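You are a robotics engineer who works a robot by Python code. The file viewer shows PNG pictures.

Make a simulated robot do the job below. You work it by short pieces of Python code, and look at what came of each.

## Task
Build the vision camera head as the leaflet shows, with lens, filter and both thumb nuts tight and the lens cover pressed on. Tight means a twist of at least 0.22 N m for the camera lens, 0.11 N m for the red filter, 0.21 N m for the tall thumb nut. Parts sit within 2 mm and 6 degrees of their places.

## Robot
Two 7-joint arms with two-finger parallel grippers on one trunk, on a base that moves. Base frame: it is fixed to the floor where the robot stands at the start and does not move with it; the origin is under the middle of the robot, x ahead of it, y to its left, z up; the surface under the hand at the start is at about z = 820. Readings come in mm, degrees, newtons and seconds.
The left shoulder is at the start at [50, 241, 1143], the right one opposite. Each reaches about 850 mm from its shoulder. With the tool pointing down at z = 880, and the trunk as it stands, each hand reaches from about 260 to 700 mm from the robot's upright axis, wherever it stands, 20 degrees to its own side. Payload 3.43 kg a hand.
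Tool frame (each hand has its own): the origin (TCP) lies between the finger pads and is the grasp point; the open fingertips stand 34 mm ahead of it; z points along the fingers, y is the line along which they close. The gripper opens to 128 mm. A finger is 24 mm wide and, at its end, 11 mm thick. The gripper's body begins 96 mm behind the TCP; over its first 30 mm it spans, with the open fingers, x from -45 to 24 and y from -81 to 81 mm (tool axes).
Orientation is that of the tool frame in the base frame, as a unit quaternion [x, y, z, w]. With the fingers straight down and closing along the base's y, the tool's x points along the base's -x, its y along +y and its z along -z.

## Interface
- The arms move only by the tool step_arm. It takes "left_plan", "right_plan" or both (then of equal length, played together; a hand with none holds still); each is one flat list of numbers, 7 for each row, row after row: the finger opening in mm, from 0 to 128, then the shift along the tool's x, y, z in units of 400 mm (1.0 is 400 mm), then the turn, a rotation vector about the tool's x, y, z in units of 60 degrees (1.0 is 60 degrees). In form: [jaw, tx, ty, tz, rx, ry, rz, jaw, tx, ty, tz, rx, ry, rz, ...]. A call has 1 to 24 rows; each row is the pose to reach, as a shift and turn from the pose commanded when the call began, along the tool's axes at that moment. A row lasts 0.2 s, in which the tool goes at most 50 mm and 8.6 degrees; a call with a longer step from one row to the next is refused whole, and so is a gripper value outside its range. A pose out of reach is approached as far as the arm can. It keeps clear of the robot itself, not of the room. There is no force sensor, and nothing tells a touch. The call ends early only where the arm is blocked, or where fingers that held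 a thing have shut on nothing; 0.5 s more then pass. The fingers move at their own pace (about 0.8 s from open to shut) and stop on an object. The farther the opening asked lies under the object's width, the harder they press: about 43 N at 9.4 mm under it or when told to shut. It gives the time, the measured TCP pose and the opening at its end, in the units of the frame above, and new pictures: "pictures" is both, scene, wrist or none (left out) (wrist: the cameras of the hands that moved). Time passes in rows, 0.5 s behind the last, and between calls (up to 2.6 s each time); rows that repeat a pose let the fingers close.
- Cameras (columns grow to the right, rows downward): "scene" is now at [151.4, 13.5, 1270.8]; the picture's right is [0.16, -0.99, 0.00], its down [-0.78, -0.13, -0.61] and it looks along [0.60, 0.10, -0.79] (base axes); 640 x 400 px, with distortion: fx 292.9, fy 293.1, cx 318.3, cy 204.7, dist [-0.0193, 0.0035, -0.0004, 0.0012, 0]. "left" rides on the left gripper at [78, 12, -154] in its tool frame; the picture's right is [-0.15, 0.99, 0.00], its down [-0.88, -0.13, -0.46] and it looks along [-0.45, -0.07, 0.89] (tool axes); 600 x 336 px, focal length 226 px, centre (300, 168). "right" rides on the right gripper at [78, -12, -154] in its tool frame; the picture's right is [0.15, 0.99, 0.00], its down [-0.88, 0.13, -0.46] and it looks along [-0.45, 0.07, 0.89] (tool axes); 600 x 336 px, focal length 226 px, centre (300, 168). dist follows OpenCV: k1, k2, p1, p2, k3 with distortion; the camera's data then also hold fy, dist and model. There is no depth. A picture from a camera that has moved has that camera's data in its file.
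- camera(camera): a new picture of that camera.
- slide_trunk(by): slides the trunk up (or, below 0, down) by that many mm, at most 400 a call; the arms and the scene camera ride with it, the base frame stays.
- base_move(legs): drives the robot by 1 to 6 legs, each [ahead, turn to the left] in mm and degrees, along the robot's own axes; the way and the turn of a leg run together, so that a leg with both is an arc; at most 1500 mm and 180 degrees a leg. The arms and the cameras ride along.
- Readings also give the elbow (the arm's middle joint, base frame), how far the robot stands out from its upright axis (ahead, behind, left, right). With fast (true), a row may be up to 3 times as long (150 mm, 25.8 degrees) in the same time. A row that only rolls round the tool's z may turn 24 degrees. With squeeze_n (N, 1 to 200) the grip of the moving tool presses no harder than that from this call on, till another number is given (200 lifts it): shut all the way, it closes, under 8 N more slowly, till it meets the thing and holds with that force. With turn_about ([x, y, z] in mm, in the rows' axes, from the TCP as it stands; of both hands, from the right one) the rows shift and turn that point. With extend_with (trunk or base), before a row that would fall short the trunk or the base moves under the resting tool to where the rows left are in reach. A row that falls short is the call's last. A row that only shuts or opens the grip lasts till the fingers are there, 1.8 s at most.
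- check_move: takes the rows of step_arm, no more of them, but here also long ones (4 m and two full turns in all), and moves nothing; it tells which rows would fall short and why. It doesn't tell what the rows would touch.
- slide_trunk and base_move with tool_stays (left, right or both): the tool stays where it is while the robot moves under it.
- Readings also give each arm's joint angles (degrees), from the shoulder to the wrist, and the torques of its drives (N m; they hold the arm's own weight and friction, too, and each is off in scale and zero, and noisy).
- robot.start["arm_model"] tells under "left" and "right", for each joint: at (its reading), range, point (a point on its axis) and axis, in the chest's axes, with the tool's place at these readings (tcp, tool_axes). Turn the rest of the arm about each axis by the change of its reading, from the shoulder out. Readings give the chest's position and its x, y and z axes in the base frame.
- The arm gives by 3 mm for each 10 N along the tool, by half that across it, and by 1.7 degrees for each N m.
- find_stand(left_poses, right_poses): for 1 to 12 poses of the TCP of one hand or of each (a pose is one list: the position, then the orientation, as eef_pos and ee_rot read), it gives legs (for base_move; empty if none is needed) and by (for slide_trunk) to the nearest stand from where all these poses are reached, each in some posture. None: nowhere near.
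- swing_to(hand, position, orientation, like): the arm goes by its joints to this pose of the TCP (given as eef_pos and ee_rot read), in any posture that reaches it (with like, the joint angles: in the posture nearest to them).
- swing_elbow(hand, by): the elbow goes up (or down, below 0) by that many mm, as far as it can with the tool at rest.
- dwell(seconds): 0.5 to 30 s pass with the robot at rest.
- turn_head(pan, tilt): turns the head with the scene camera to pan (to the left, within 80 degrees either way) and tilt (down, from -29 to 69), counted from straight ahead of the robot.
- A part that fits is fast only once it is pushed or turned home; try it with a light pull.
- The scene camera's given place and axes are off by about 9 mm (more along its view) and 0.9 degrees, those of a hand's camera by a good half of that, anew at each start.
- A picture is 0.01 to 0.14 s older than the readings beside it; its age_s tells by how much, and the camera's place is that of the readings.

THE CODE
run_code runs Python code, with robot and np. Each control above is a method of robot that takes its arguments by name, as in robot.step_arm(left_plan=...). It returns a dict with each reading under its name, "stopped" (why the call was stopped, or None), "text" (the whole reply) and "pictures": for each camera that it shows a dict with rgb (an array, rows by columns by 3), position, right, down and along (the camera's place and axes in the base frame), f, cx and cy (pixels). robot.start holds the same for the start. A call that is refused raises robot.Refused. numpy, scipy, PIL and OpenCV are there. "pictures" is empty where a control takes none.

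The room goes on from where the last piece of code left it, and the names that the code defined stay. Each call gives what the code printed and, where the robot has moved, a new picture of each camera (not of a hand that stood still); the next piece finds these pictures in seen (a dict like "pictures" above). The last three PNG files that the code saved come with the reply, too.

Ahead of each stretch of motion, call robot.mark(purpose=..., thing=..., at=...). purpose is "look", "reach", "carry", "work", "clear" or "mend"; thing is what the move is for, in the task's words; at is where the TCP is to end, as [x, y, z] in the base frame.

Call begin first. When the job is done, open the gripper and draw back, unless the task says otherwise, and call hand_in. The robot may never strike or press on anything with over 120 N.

Request:
begin()

```text
The code runs in /workdir/runs/start0.
time_s: 0.0
left_eef_pos: [368.5, 393.6, 1167.0]
left_ee_rot: [0.001, 1.0, 0.0, -0.001]
left_width: 128.2
left_joint angles: [-6.2, 127.5, 25.9, 95.9, 129.7, -100.6, 20.6]
left_joint torques: [5.78, 5.38, 5.57, -4.63, 0.03, 0.02, 0.08]
left_elbow: [89.4, 478.5, 1333.7]
right_eef_pos: [439.9, -21.3, 1092.7]
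right_ee_rot: [0.0, 1.0, 0.001, 0.0]
right_width: 128.3
right_joint angles: [116.8, 13.6, -91.8, 82.7, -64.6, 97.6, -109.6]
right_joint torques: [13.7, 1.38, 5.25, -2.81, 0.08, 0.04, 0.02]
right_elbow: [323.9, -296.7, 1281.1]
trunk travel left (down, up): [-315.0, 86.0]
robot x, y, heading: [-1.0, -0.1, -0.1]
stands out: [485.0, 280.0, 553.0, 353.0]
chest position: [0.2, -0.2, 1143.5]
chest axes: [[1.0, 0.0, 0.0], [0.0, 1.0, 0.0], [0.0, 0.0, 1.0]]
head pan, tilt: [9.5, 52.4]
at 0 s; pictures: scene, right, left
```

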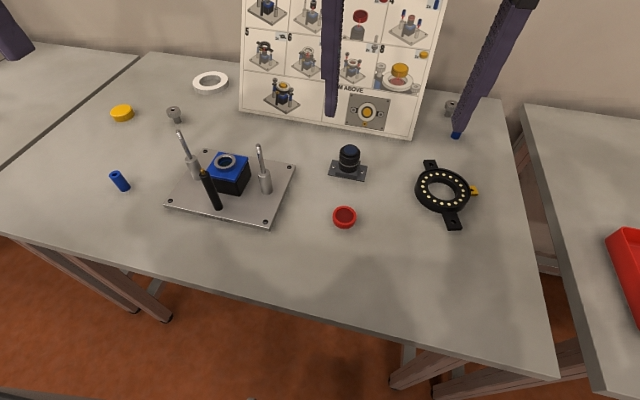

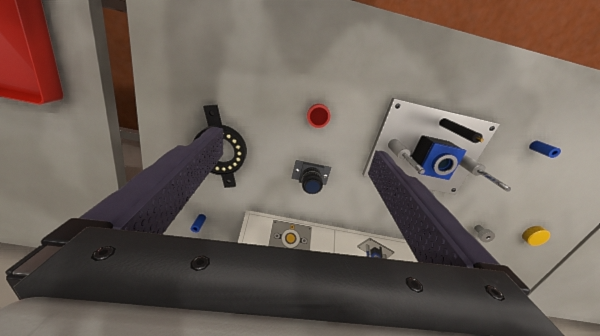

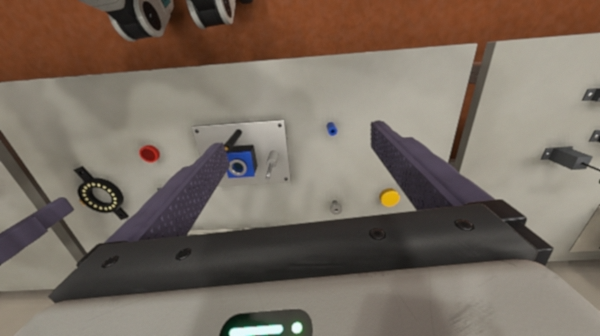

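```python
from PIL import Image
import json, os
print(os.getcwd())
print(robot.start.keys())
print(robot.start['text'])
for k,v in robot.start['pictures'].items():
    print(k,{a:(b if a!='rgb' else b.shape) for a,b in v.items()})
print(robot.start['arm_model'])
def crop(pic,box,s,name):
    im=Image.fromarray(pic['rgb']).crop(box); im=im.resize((int(im.width*s),int(im.height*s)),Image.BICUBIC); im.save(name)
P0=robot.start['pictures']
crop(P0['scene'],(220,0,460,150),5,'a.png')
crop(P0['scene'],(90,60,330,240),5,'b.png')
crop(P0['scene'],(300,80,520,250),5,'c.png')
```

```text
/workdir/runs/start0
dict_keys(['stopped', 'text', 'time_s', 'left_eef_pos', 'left_ee_rot', 'left_width', 'left_joint angles', 'left_joint torques', 'left_elbow', 'right_eef_pos', 'right_ee_rot', 'right_width', 'right_joint angles', 'right_joint torques', 'right_elbow', 'trunk travel left (down, up)', 'robot x, y, heading', 'stands out', 'chest position', 'chest axes', 'head pan, tilt', 'pictures', 'arm_model'])
time_s: 0.0
left_eef_pos: [368.5, 393.6, 1167.0]
left_ee_rot: [0.001, 1.0, 0.0, -0.001]
left_width: 128.2
left_joint angles: [-6.2, 127.5, 25.9, 95.9, 129.7, -100.6, 20.6]
left_joint torques: [5.78, 5.38, 5.57, -4.63, 0.03, 0.02, 0.08]
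left_elbow: [89.4, 478.5, 1333.7]
right_eef_pos: [439.9, -21.3, 1092.7]
right_ee_rot: [0.0, 1.0, 0.001, 0.0]
right_width: 128.3
right_joint angles: [116.8, 13.6, -91.8, 82.7, -64.6, 97.6, -109.6]
right_joint torques: [13.7, 1.38, 5.25, -2.81, 0.08, 0.04, 0.02]
right_elbow: [323.9, -296.7, 1281.1]
trunk travel left (down, up): [-315.0, 86.0]
robot x, y, heading: [-1.0, -0.1, -0.1]
stands out: [485.0, 280.0, 553.0, 353.0]
chest position: [0.2, -0.2, 1143.5]
chest axes: [[1.0, 0.0, 0.0], [0.0, 1.0, 0.0], [0.0, 0.0, 1.0]]
head pan, tilt: [9.5, 52.4]
scene {'position': array([ 151.4,   13.5, 1270.8]), 'right': array([ 0.1643, -0.9864,  0.    ]), 'down': array([-0.7816, -0.1302, -0.6101]), 'along': array([ 0.6018,  0.1003, -0.7924]), 'f': 292.9, 'cx': 318.3, 'cy': 204.7, 'fy': 293.1, 'dist': array([-0.0193,  0.0035, -0.0004,  0.0012,  0.    ]), 'model': 'radial', 'age_s': 0.041, 'rgb': (400, 640, 3)}
right {'position': array([ 363.4,  -32.8, 1245.4]), 'right': array([-1.470e-01,  9.891e-01,  3.000e-04]), 'down': array([0.8808, 0.1308, 0.455 ]), 'along': array([ 0.45  ,  0.0672, -0.8905]), 'f': 226.1, 'cx': 300.0, 'cy': 168.0, 'age_s': 0.032, 'rgb': (336, 600, 3)}
left {'position': array([ 291.7,  404.8, 1322. ]), 'right': array([ 0.1468,  0.9891, -0.    ]), 'down': array([ 0.8805, -0.1307,  0.4557]), 'along': array([ 0.4508, -0.067 , -0.8901]), 'f': 226.1, 'cx': 300.0, 'cy': 168.0, 'age_s': 0.025, 'rgb': (336, 600, 3)}
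{'left': {'at': [-6.2, 127.53, 25.85, 95.85, 129.67, -100.58, 20.56], 'range': [[-66.0, 170.0], [-23.0, 147.0], [-147.0, 147.0], [2.0, 144.0], [-164.0, 164.0], [-115.0, 115.0], [-172.0, 172.0]], 'point': [[50.0, 176.8, 0.0], [50.0, 241.2, 0.0], [56.1, 314.9, 56.3], [89.0, 481.7, 192.7], [180.6, 463.8, 222.8], [368.4, 393.4, 260.3], [368.4, 393.4, 205.3]], 'axis': [[0.0, -1.0, 0.0], [0.9942, 0.0, -0.108], [-0.0658, -0.793, -0.6056], [0.3564, 0.5482, -0.7566], [-0.9204, 0.3451, -0.1836], [-0.351, -0.9364, -0.0001], [0.0, -0.0001, 1.0]], 'slides': [False, False, False, False, False, False, False], 'tcp': [368.4, 393.4, 24.3], 'tool_axes': [[-1.0, -0.0002, 0.0], [-0.0002, 1.0, 0.0001], [0.0, 0.0001, -1.0]]}, 'right': {'at': [116.81, 13.65, -91.84, 82.73, -64.62, 97.61, -109.62], 'range': [[-66.0, 170.0], [-23.0, 147.0], [-147.0, 147.0], [2.0, 144.0], [-164.0, 164.0], [-115.0, 115.0], [-172.0, 172.0]], 'point': [[50.0, -176.7, 0.0], [50.0, -241.1, 0.0], [130.7, -263.1, 40.8], [323.4, -294.9, 137.4], [372.0, -212.4, 158.6], [439.9, -21.9, 185.6], [439.9, -21.9, 130.6]], 'axis': [[0.0, -1.0, 0.0], [0.451, 0.0, -0.8925], [0.8673, -0.2359, 0.4383], [-0.444, 0.0313, 0.8955], [0.3329, 0.9336, 0.1325], [-0.9419, 0.3359, 0.0], [0.0, 0.0, -1.0]], 'slides': [False, False, False, False, False, False, False], 'tcp': [439.9, -21.9, -50.4], 'tool_axes': [[-1.0, 0.0001, 0.0], [0.0001, 1.0, 0.0], [0.0, 0.0, -1.0]]}}
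at 0 s; pictures: a.png, b.png, c.png
```

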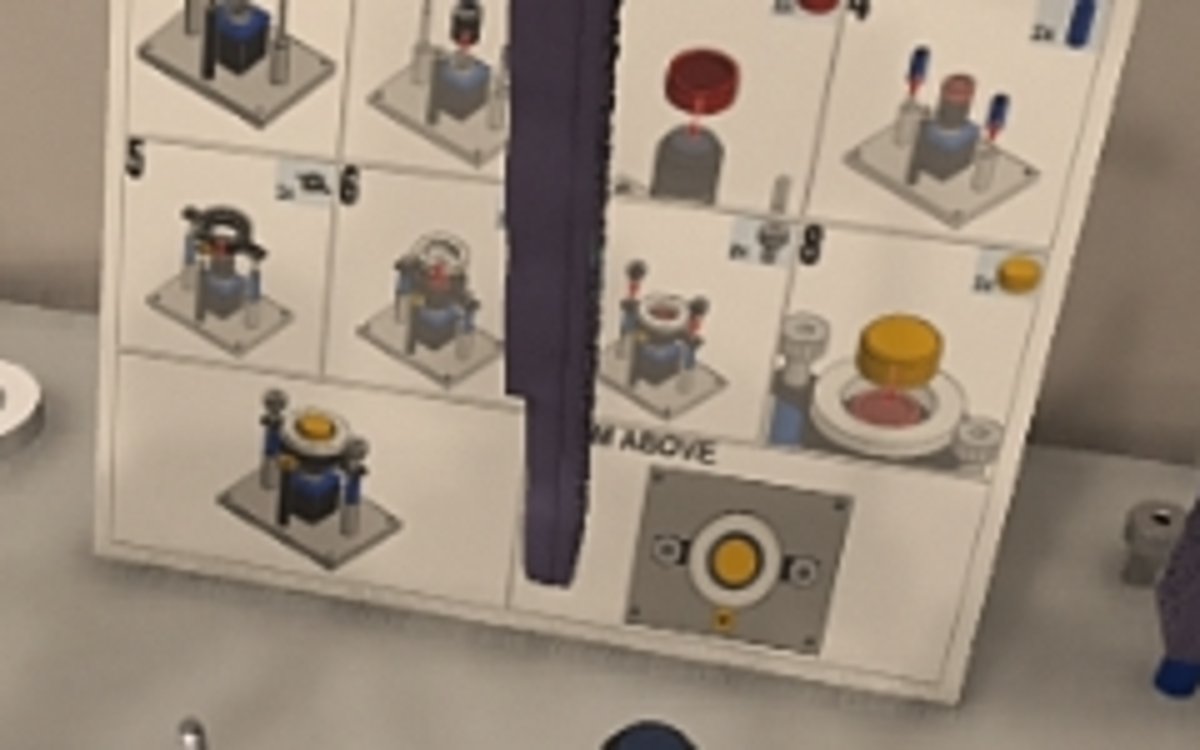

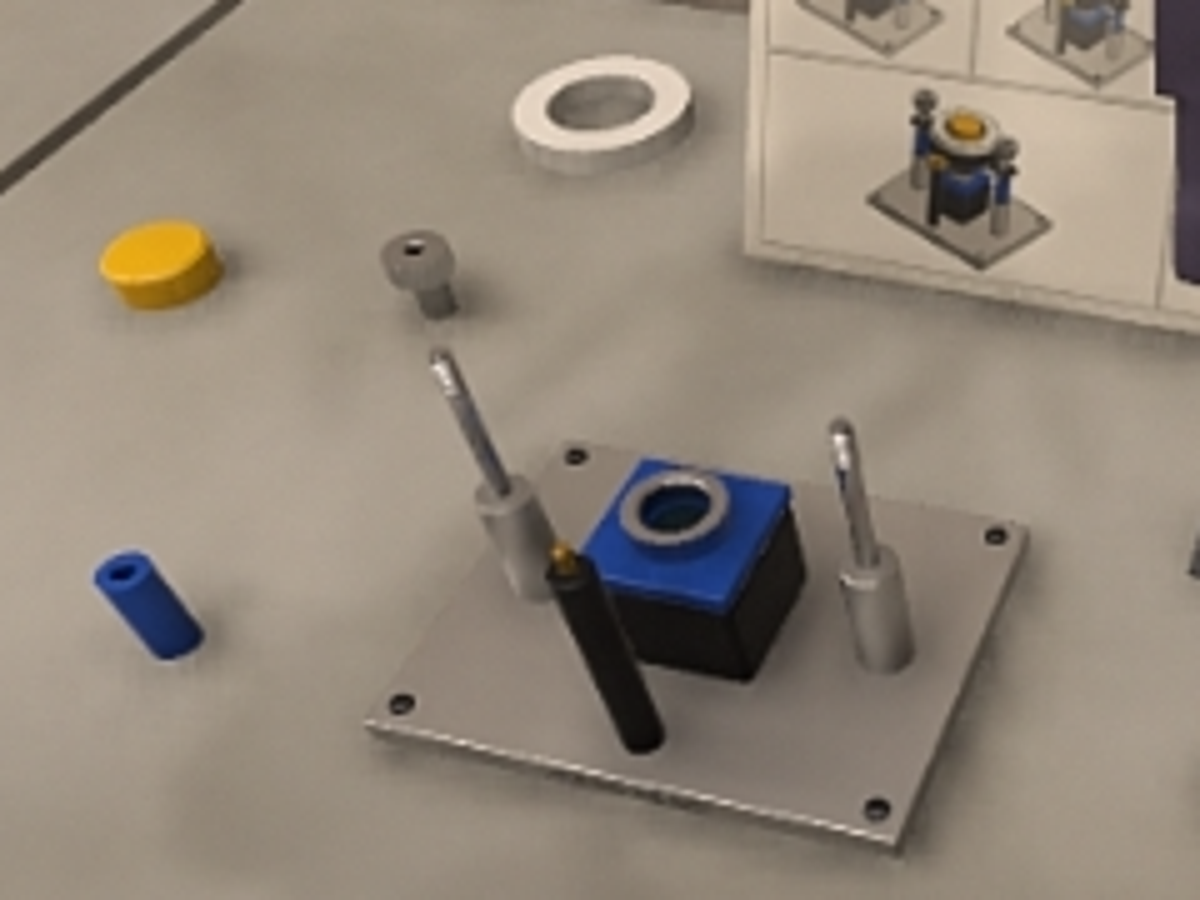

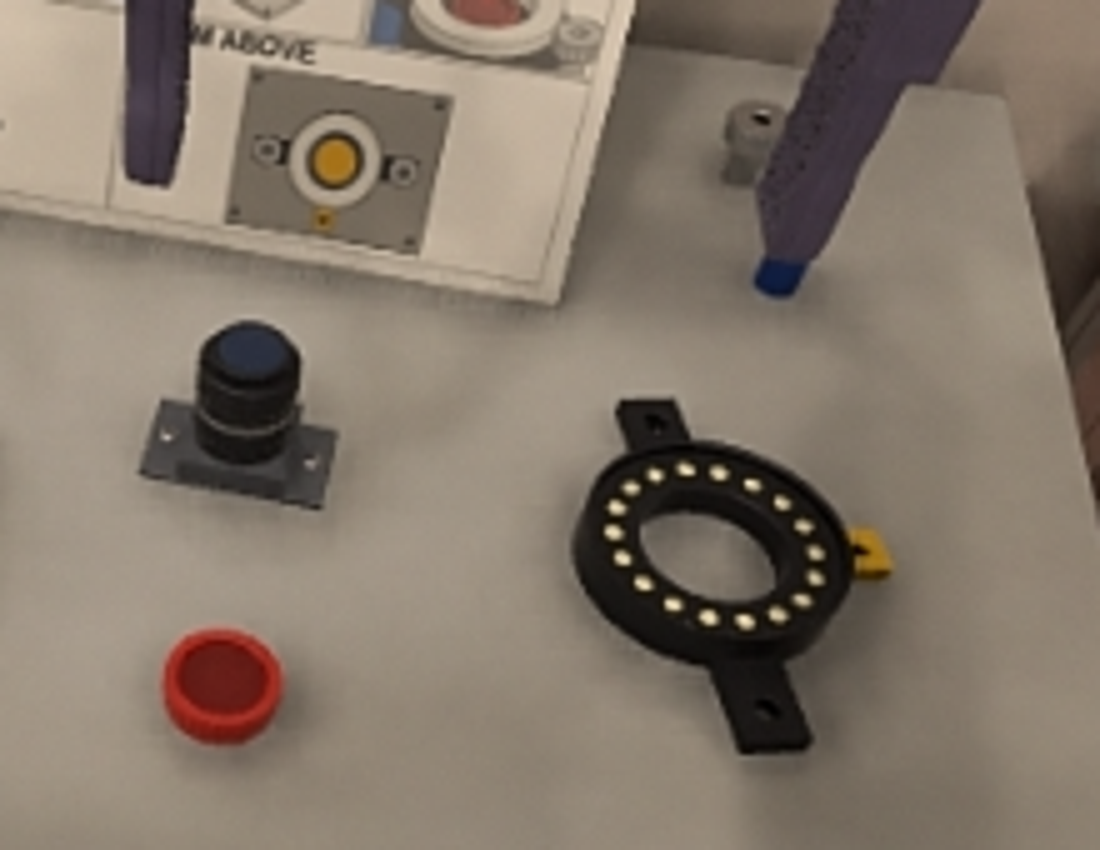

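```python
robot.mark(purpose="look", thing="leaflet", at=[439.9,-21.3,1092.7])
r=robot.turn_head(pan=5,tilt=33)
print(r['text'])
P1=r['pictures']['scene']
print({a:b for a,b in P1.items() if a!='rgb'})
crop(P1,(200,20,460,260),5,'a.png')
```

```text
time_s: 1.2
left_eef_pos: [368.5, 393.6, 1167.0]
left_ee_rot: [0.001, 1.0, 0.0, -0.001]
left_width: 128.2
left_joint angles: [-6.2, 127.5, 25.9, 95.8, 129.7, -100.6, 20.6]
left_joint torques: [5.79, 5.37, 5.62, -4.63, 0.03, 0.03, 0.07]
left_elbow: [89.4, 478.5, 1333.7]
right_eef_pos: [439.9, -21.3, 1092.7]
right_ee_rot: [0.0, 1.0, 0.001, 0.0]
right_width: 128.3
right_joint angles: [116.8, 13.6, -91.8, 82.7, -64.6, 97.6, -109.6]
right_joint torques: [13.85, 1.5, 5.36, -2.6, 0.01, 0.04, 0.05]
right_elbow: [323.9, -296.7, 1281.1]
trunk travel left (down, up): [-315.0, 86.0]
robot x, y, heading: [-1.0, -0.1, -0.1]
stands out: [485.0, 280.0, 553.0, 353.0]
chest position: [0.2, -0.2, 1143.5]
chest axes: [[1.0, 0.0, 0.0], [0.0, 1.0, 0.0], [0.0, 0.0, 1.0]]
head pan, tilt: [4.9, 33.0]
{'position': array([ 169.4,    8.5, 1302.1]), 'right': array([ 0.0859, -0.9963,  0.    ]), 'down': array([-0.5423, -0.0468, -0.8389]), 'along': array([ 0.8358,  0.0721, -0.5443]), 'f': 292.9, 'cx': 318.3, 'cy': 204.7, 'fy': 293.1, 'dist': array([-0.0193,  0.0035, -0.0004,  0.0012,  0.    ]), 'model': 'radial', 'age_s': 0.037}
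at 1 s; pictures: scene, a.png
```

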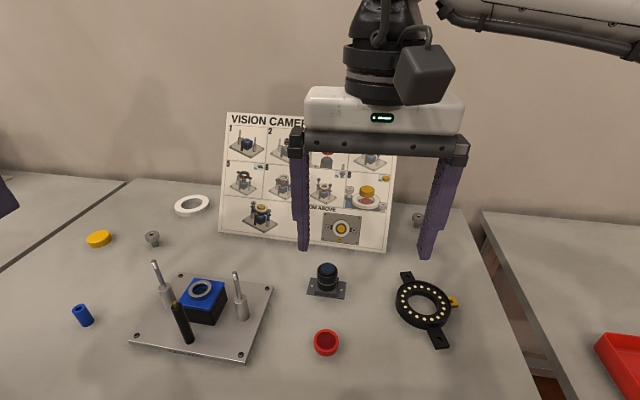

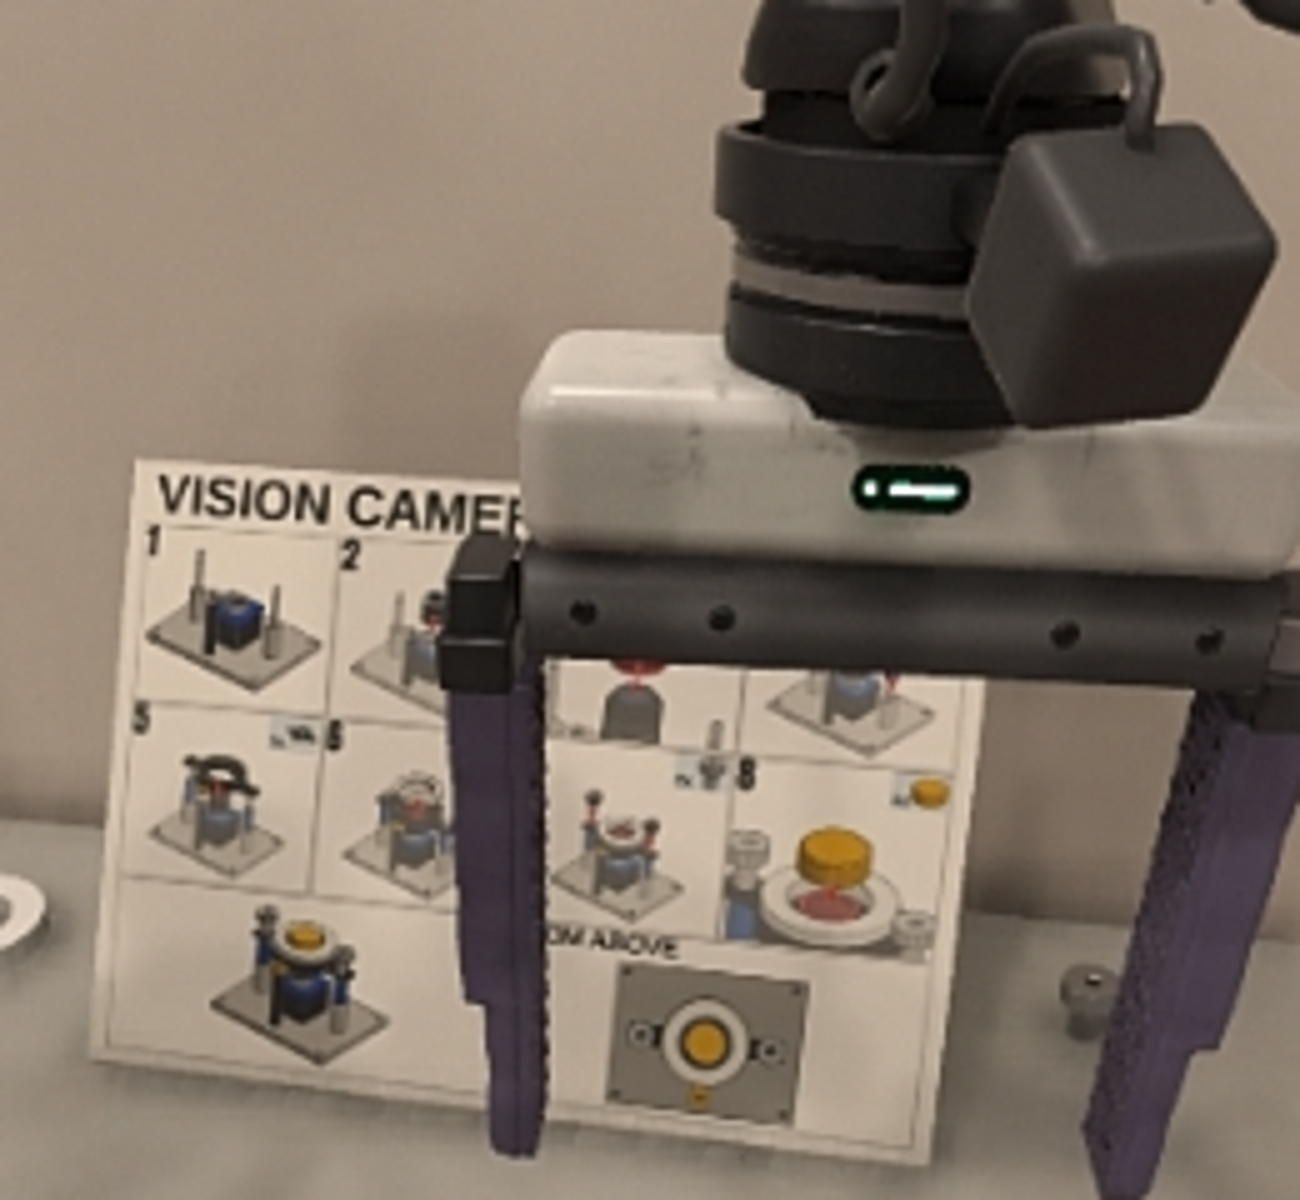

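```python
import cv2
from PIL import ImageDraw
from scipy.spatial.transform import Rotation as Rot
from scipy.optimize import least_squares
np.set_printoptions(precision=2,suppress=True,linewidth=160)
def zoom(pic,box,s,name,grid=10,pts=None,lines=None,gamma=1.0):
    rgb=pic['rgb'] if isinstance(pic,dict) else pic
    rgb=(255*(np.clip(rgb,0,255)/255.)**gamma).astype(np.uint8)
    x0,y0,x1,y1=box
    im=Image.fromarray(rgb).crop(box); im=im.resize((int(im.width*s),int(im.height*s)),Image.BICUBIC)
    d=ImageDraw.Draw(im,'RGBA')
    T=lambda u,v:((u+0.5-x0)*s,(v+0.5-y0)*s)
    if grid:
        for u in range((x0//grid+1)*grid,x1,grid):
            d.text((T(u,0)[0]-8,0),str(u),fill=(255,255,0,255))
            for v in range((y0//grid+1)*grid,y1,grid):
                a,b=T(u,v); d.line([a-2,b,a+2,b],fill=(0,255,255,160)); d.line([a,b-2,a,b+2],fill=(0,255,255,160))
        for v in range((y0//grid+1)*grid,y1,grid):
            d.text((0,T(0,v)[1]-5),str(v),fill=(255,255,0,255))
    if pts is not None:
        for p in pts:
            a,b=T(*p); d.line([a-4,b,a+4,b],fill=(255,0,255,255)); d.line([a,b-4,a,b+4],fill=(255,0,255,255))
    if lines is not None:
        for L in lines:
            d.line([T(*p) for p in L],fill=(0,255,0,200))
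    im.save(name); return im
zoom(P0['right'],(355,85,575,255),6,'a.png')
zoom(P0['right'],(180,90,350,245),7,'b.png')
zoom(P0['left'],(180,105,410,225),6,'c.png')
```

```text
at 1 s; pictures: a.png, b.png, c.png
```

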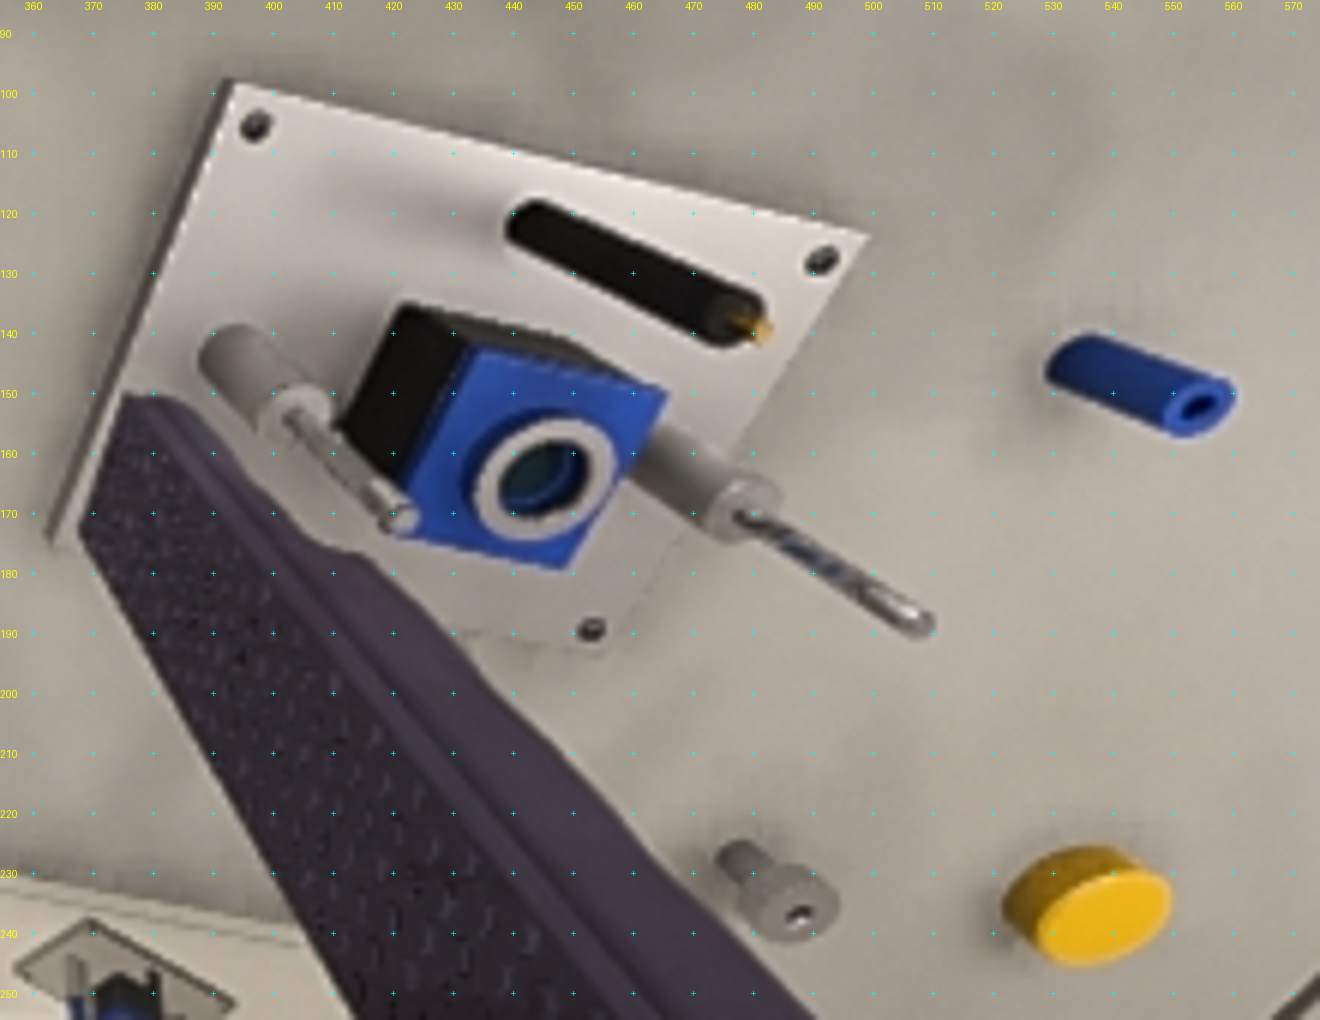

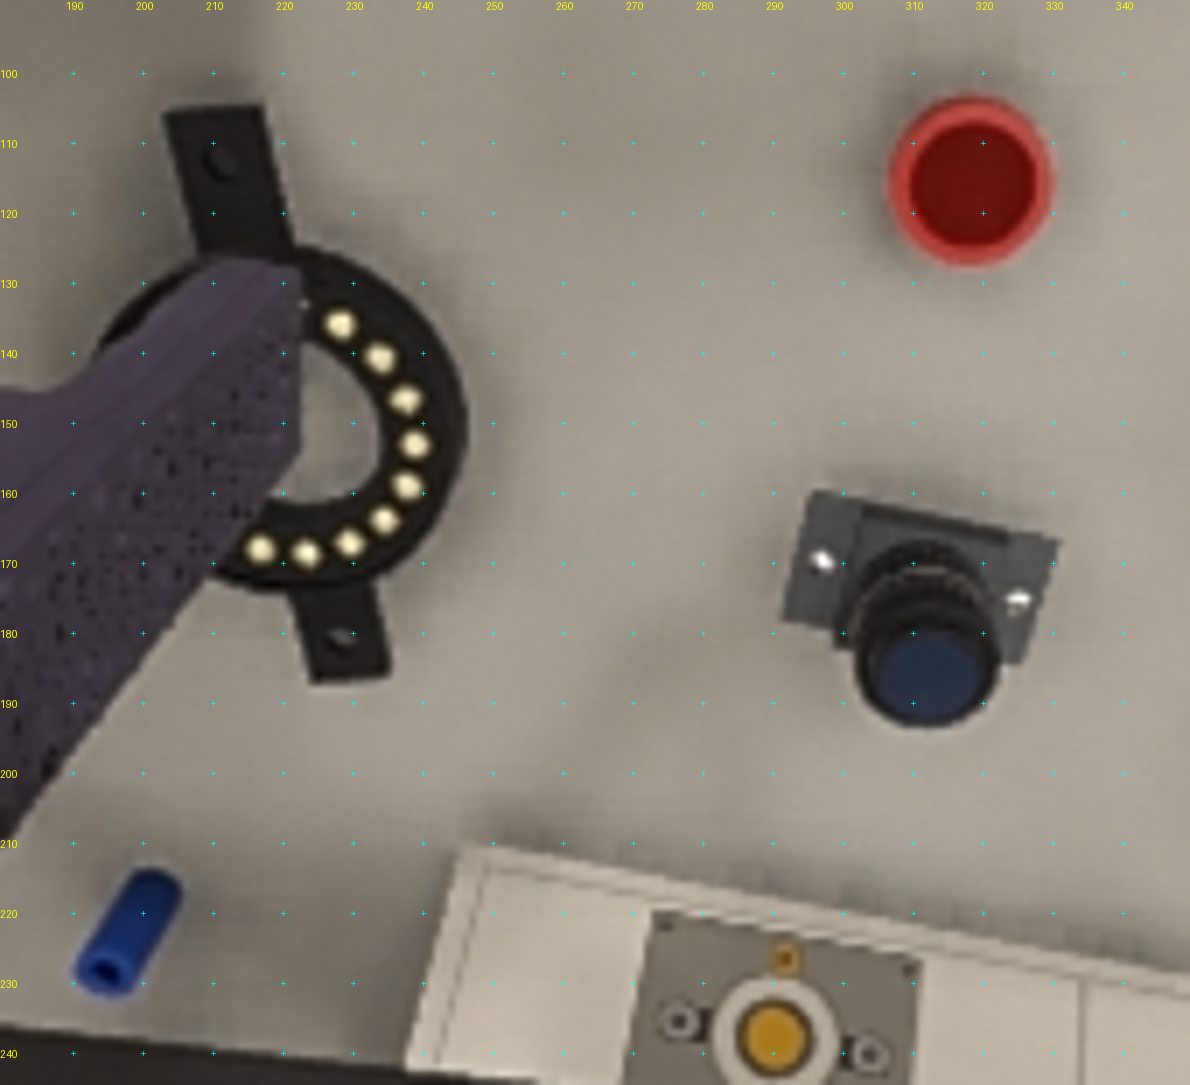

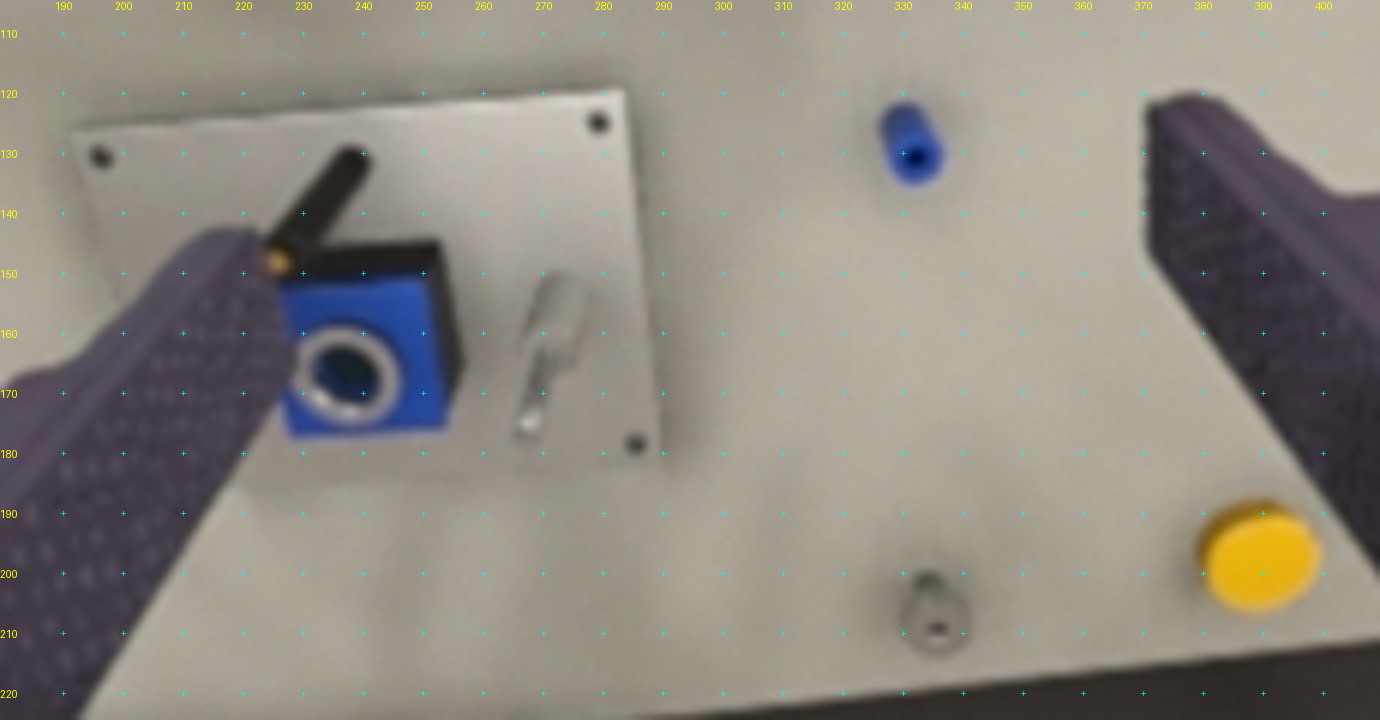

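```python
zoom(P0['scene'],(100,95,305,235),7,'a.png')
zoom(P0['scene'],(320,90,490,240),7,'b.png')
zoom(P1,(65,215,280,370),6.5,'c.png')
r=robot.camera(camera='right'); print(r.keys()); print(r['text'])
```

```text
dict_keys(['stopped', 'text', 'taken', 'pictures'])
taken
at 1 s; pictures: a.png, b.png, c.png
```

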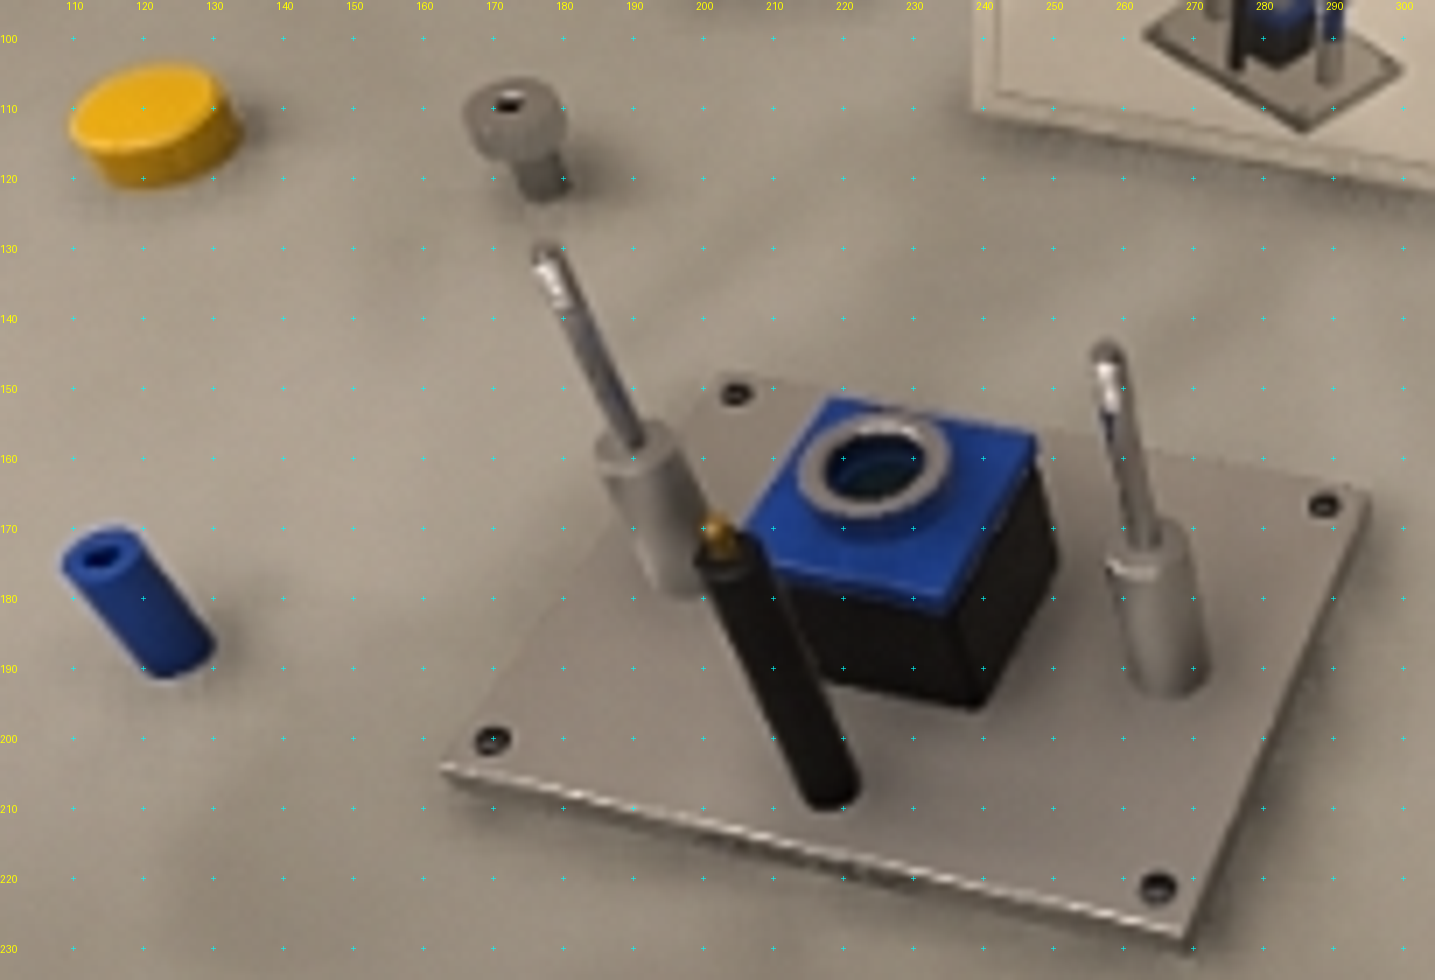

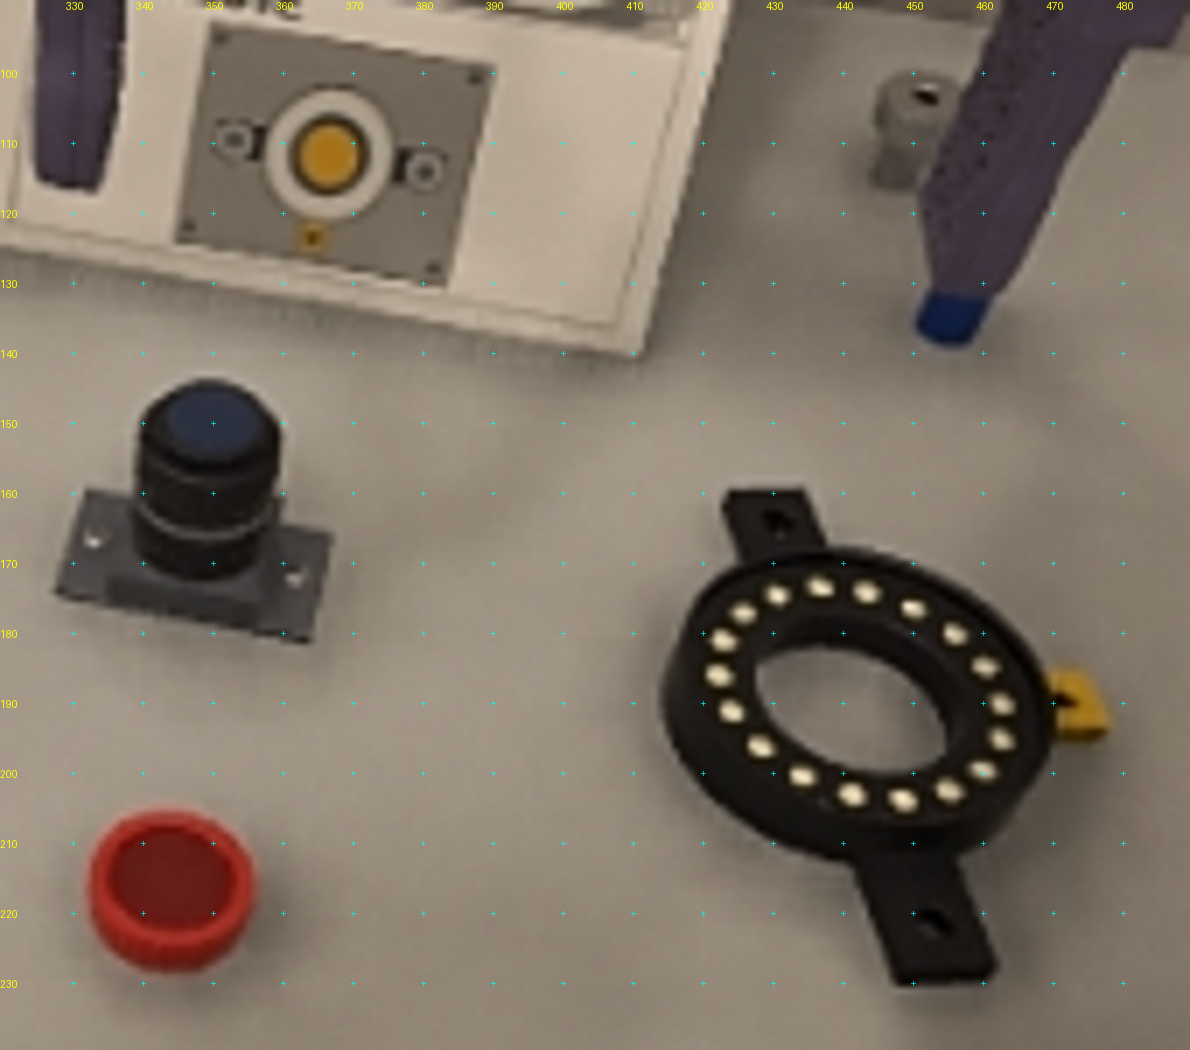

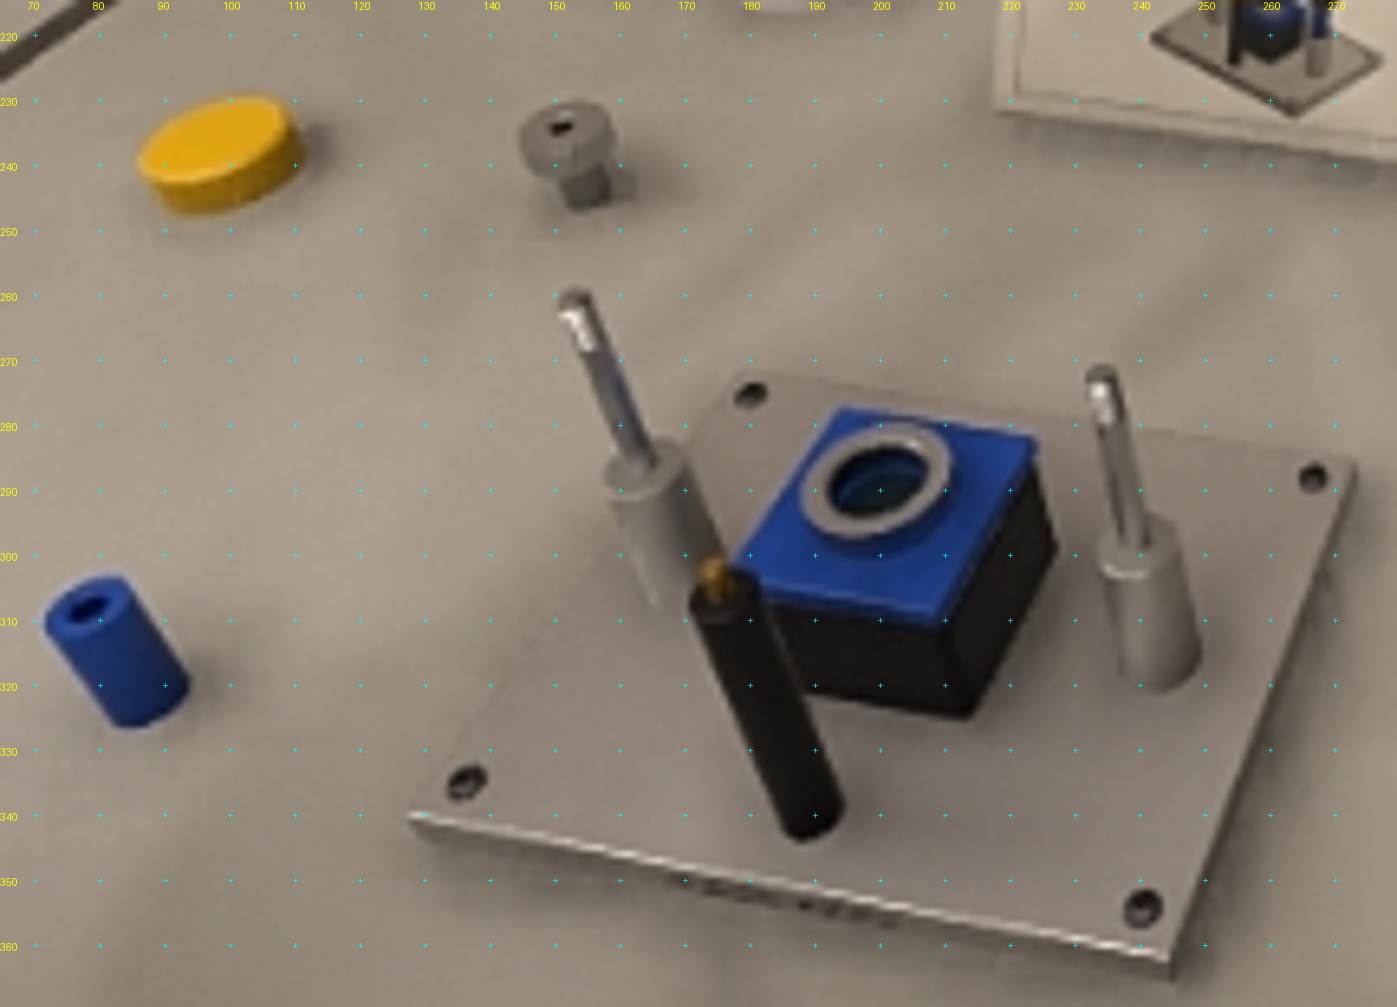

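```python
CORR={'scene':np.zeros(6),'left':np.zeros(6),'right':np.zeros(6)}
VIEWS={}
def addview(name,cam,pic,r=None):
    v=dict(pic); v['cam']=cam; v['name']=name
    R=np.array([pic['right'],pic['down'],pic['along']]).T
    U,S,Vt=np.linalg.svd(R); v['R0']=U@Vt; v['p0']=np.array(pic['position'],float); v['d']=np.zeros(6)
    if r is not None and cam!='scene':
        v['tp']=np.array(r[cam+'_eef_pos'],float); v['tq']=np.array(r[cam+'_ee_rot'],float); v['w']=r[cam+'_width']
    v['r']={k:b for k,b in r.items() if k!='pictures'} if r is not None else None
    VIEWS[name]=v; return v
def campose(v,corr=None,d=None):
    c=(CORR[v['cam']] if corr is None else corr)+(v['d'] if d is None else d)
    return v['p0']+v['R0']@c[:3], v['R0']@Rot.from_rotvec(np.radians(c[3:])).as_matrix()
def proj(v,X,corr=None,d=None):
    if isinstance(v,str): v=VIEWS[v]
    p,R=campose(v,corr,d); q=(np.asarray(X,float)-p)@R
    x=q[...,0]/q[...,2]; y=q[...,1]/q[...,2]
    if 'dist' in v:
        k1,k2,p1,p2,k3=v['dist']; r2=x*x+y*y; k=1+k1*r2+k2*r2*r2+k3*r2**3
        x,y=x*k+2*p1*x*y+p2*(r2+2*x*x), y*k+p1*(r2+2*y*y)+2*p2*x*y
    o=0 if 'dist' in v else 0.5
    return np.stack([v['f']*x+v['cx']-o, v.get('fy',v['f'])*y+v['cy']-o],-1)
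def ray(v,uv):
    if isinstance(v,str): v=VIEWS[v]
    p,R=campose(v); o=0 if 'dist' in v else 0.5
    uv=np.asarray(uv,float)
    K=np.array([[v['f'],0,v['cx']-o],[0,v.get('fy',v['f']),v['cy']-o],[0,0,1]])
    n=cv2.undistortPoints(uv.reshape(-1,1,2),K,np.array(v.get('dist',np.zeros(5)),float)).reshape(-1,2)
    d=np.c_[n,np.ones(len(n))]@R.T
    return p,d.reshape(uv.shape[:-1]+(3,))
def onz(v,uv,z):
    p,d=ray(v,uv); return p+d*((z-p[2])/d[...,2:3])
addview('S0','scene',P0['scene'],robot.start); addview('S1','scene',P1,robot.start)
addview('R0','right',P0['right'],robot.start); addview('L0','left',P0['left'],robot.start)
OBS={}
def addobs(view,org,s,d,sig=0.3):
    for k,p in d.items(): OBS[(view,k)]=(np.array([p[0]/s+org[0]-0.5,p[1]/s+org[1]-0.5]),p[2] if len(p)>2 else sig)
addobs('S0',(100,95),7,dict(NL=(492,741),NR=(1158,888),FL=(736,394),FR=(1324,505),mount=(874,467),postL=(545,252,.5),postR=(1106,351,.5),pin=(713,521,.5),spL=(100,555),nutL=(511,101),cover=(143,103),bFL=(833,396,.5),bFR=(1035,433,.5),bNR=(941,598,.5)))
addobs('S0',(320,90),7,dict(hL=(94,540,.5),hR=(295,578,.5),lens=(211,421),filt=(172,878,.5),nutR=(926,93),rF=(779,521,.5),rN=(935,921,.5),lfy=(329,156),lfp=(312,237)))
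addobs('S1',(65,215),6.5,dict(NL=(466,782),NR=(1143,908),FL=(750,394),FR=(1312,478),mount=(877,479),postL=(574,298,.5),postR=(1101,374,.5),pin=(713,567,.5),spL=(86,609),nutL=(562,124),cover=(212,140),bFL=(838,407,.5),bFR=(1036,437,.5),bNR=(935,606,.5)))
addobs('R0',(355,85),6,dict(NR=(255,126),NL=(821,260),FL=(591,629),mount=(545,478),postL=(920,624,.5),postR=(401,519,.5),pin=(762,331,.5),spL=(1199,407),nutL=(799,915),cover=(1104,917),bFL=(565,569,.5),bNL=(669,393,.5),bNR=(484,353,.7)))
addobs('R0',(180,90),7,dict(hR=(822,560,.5),hL=(1018,600,.5),lens=(927,671),filt=(972,183,.5),spR=(105,971),rN=(222,162,.5),rF=(340,641,.5),lfy=(774,1039),lfp=(786,958)))
addobs('L0',(180,105),6,dict(NR=(101,157),NL=(599,122),FL=(637,444),mount=(346,375),postL=(528,428,.7),pin=(277,263,.5),spL=(916,157),nutL=(938,627,.5),cover=(1263,561),bFL=(449,427,.5),bFR=(288,438,.5),bNL=(426,281,.7)))
PTS={}
def tri(k):
    A=np.zeros((3,3)); b=np.zeros(3); n=0
    for (vn,kk),(uv,s) in OBS.items():
        if kk==k:
            p,d=ray(vn,uv); d=d/np.linalg.norm(d); M=np.eye(3)-np.outer(d,d); A+=M; b+=M@p; n+=1
    return np.linalg.solve(A,b) if n>1 else None
def BA(extra=None,verbose=True,vs=(0.3,0.05)):
    names=[k for k in sorted({k for _,k in OBS}) if tri(k) is not None]
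    cams=['scene','left','right']; vn=sorted({v for v,_ in OBS})
    x0=np.r_[np.concatenate([CORR[c] for c in cams]),np.concatenate([tri(k) for k in names]),np.zeros(6*len(vn))]
    byv={v:[k for k in names if (v,k) in OBS] for v in vn}
    def unpack(x):
        C={c:x[6*i:6*i+6] for i,c in enumerate(cams)}
        P={k:x[18+3*i:21+3*i] for i,k in enumerate(names)}
        o=18+3*len(names); D={v:x[o+6*i:o+6*i+6] for i,v in enumerate(vn)}
        return C,P,D
    def f(x):
        C,P,D=unpack(x); res=[]
        for v in vn:
            if byv[v]:
                V=VIEWS[v]; uv=proj(V,np.array([P[k] for k in byv[v]]),C[V['cam']],D[v])
                res.append(((uv-np.array([OBS[v,k][0] for k in byv[v]]))/np.array([OBS[v,k][1] for k in byv[v]])[:,None]).ravel())
            res.append(D[v]/np.array([vs[0]]*3+[vs[1]]*3))
        res.append(C['scene']/[5,5,8,.55,.55,.55])
        for c in cams[1:]: res.append(C[c]/[3,3,4,.35,.35,.35])
        z=np.array([P[k][2] for k in ['NL','NR','FL','FR']]); res.append((z-z.mean())/0.1)
        if extra: res.append(np.asarray(extra(C,P)))
        return np.concatenate(res)
    s=least_squares(f,x0,loss='soft_l1',f_scale=2); C,P,D=unpack(s.x)
    sd=np.sqrt(np.diag(np.linalg.inv(s.jac.T@s.jac))); sC,sP,_=unpack(sd)
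    CORR.update(C); PTS.update(P)
    for v in vn: VIEWS[v]['d']=D[v]
    if verbose:
        print('cost',s.cost,len(s.fun)-len(x0))
        for c in cams: print(c,C[c],sC[c])
        for k in names: print(k,P[k],sP[k],' '.join('%s:%.1f'%(v,np.linalg.norm(proj(v,P[k])-OBS[v,k][0])) for v in vn if (v,k) in OBS))
BA()
```

```text
cost 13.13735241120442 73
scene [ 0.09  2.63  5.96 -0.51  0.13 -0.81] [2.46 2.35 1.97 0.22 0.2  0.16]
left [-0.23  3.41 -1.87 -0.3   0.04 -0.06] [2.82 2.67 2.57 0.28 0.27 0.19]
right [ 0.96 -1.81  1.2   0.15 -0.02 -0.02] [2.51 2.24 2.39 0.24 0.22 0.18]
FL [570.29 328.9  835.83] [4.42 3.25 5.36] L0:0.2 R0:0.1 S0:0.1 S1:0.2
FR [556.65 141.98 835.83] [4.31 2.52 5.36] S0:0.1 S1:0.1
NL [432.72 338.52 835.83] [3.37 3.21 5.36] L0:0.1 R0:0.1 S0:0.2 S1:0.1
NR [419.15 151.5  835.83] [3.18 2.41 5.36] L0:0.1 R0:0.1 S0:0.1 S1:0.2
bFL [526.14 267.67 884.73] [3.91 2.87 5.  ] L0:0.3 R0:0.1 S0:0.5 S1:0.2
bFR [520.88 207.79 886.1 ] [3.94 2.64 5.07] L0:0.1 S0:0.2 S1:0.2
bNL [467.64 273.4  882.67] [3.51 2.96 5.06] L0:0.1 R0:0.0
bNR [463.   213.13 885.7 ] [3.72 2.93 5.43] R0:0.4 S0:0.6 S1:0.5
cover [665.83 587.47 839.47] [5.96 5.88 6.24] L0:0.1 R0:0.2 S0:0.4 S1:0.2
filt [457.27  16.45 837.4 ] [3.59 2.68 5.92] R0:0.0 S0:0.0
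hL [580.39  54.12 828.86] [5.2  2.79 6.78] R0:0.0 S0:0.0
hR [575.45  -5.73 829.35] [5.18 2.9  6.85] R0:0.0 S0:0.0
lens [576.23  23.63 884.05] [4.55 2.68 5.47] R0:0.3 S0:0.3
lfp [713.73   2.51 844.78] [7.09 2.99 6.97] R0:0.0 S0:0.0
lfy [729.24   1.18 865.19] [7.46 2.99 6.85] R0:0.1 S0:0.1
mount [493.83 239.99 895.22] [3.56 2.64 4.77] L0:0.0 R0:0.1 S0:0.3 S1:0.2
nutL [667.12 443.36 858.41] [5.5  4.33 5.7 ] L0:0.4 R0:0.1 S0:0.2 S1:0.1
pin [434.34 244.33 934.3 ] [3.11 2.58 4.34] L0:0.1 R0:0.1 S0:0.3 S1:0.2
postL [498.9  311.54 948.34] [3.59 2.98 4.35] L0:1.3 R0:0.1 S0:0.1 S1:0.4
postR [489.81 168.97 947.77] [3.58 2.6  4.54] R0:0.0 S0:0.1 S1:0.1
rF [ 622.29 -145.35  832.48] [6.31 4.07 7.52] R0:0.1 S0:0.1
rN [ 481.04 -175.87  834.68] [3.92 3.95 6.22] R0:0.2 S0:0.2
spL [453.69 450.93 863.39] [3.62 3.96 5.25] L0:0.1 R0:0.1 S0:0.1 S1:0.1
at 1 s; pictures: none, as the robot has not moved
```

```python
for n,v,uv,z in [('edge','S0',(0,231),822),('edge','S0',(280,303),822),('edge corner','S0',(560,376),822),('edge','L0',(0,82),822),('edge','L0',(476,44),822),('back','S0',(499,98),822),('back','S0',(142,53),822),
  ('diff','S0',(210,80),835),('nutR','S0',OBS['S0','nutR'][0],857),('spR','R0',OBS['R0','spR'][0],862),('leafL','S0',(239,110),824),('leafR','S0',(411,140),824),('wheel','L0',(155,38),30),('wheel','L0',(225,26),30),('body','S0',(210,396),300)]:
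    print(n,onz(v,uv,z))
# leaflet top-left corner
p,d=ray('S1',(226.6,111.5))
for z in (1000,1040,1060,1080,1100): print(p+d*(z-p[2])/d[2])
zoom(P0['left'],(80,0,280,60),6,'a.png')
zoom(P0['scene'],(0,220,640,400),2.2,'b.png',grid=50)
```

```text
edge [321.22 616.64 822.  ]
edge [289.    92.05 822.  ]
edge corner [ 258.96 -299.78  822.  ]
edge [ 260.99 -225.44  822.  ]
edge [333.41 747.01 822.  ]
back [ 921.21 -343.91  822.  ]
back [967.77 714.48 822.  ]
diff [837.02 429.14 835.  ]
nutR [ 816.33 -198.04  857.  ]
spR [ 735.15 -209.18  862.  ]
leafL [736.64 313.42 824.  ]
leafR [ 701.52 -108.17  824.  ]
wheel [ 135.88 -299.11   30.  ]
wheel [137.46  60.45  30.  ]
body [162.2  311.21 300.  ]
[1175.34  421.05 1000.  ]
[1040.19  365.45 1040.  ]
[ 972.61  337.65 1060.  ]
[ 905.04  309.85 1080.  ]
[ 837.46  282.05 1100.  ]
at 1 s; pictures: a.png, b.png
```

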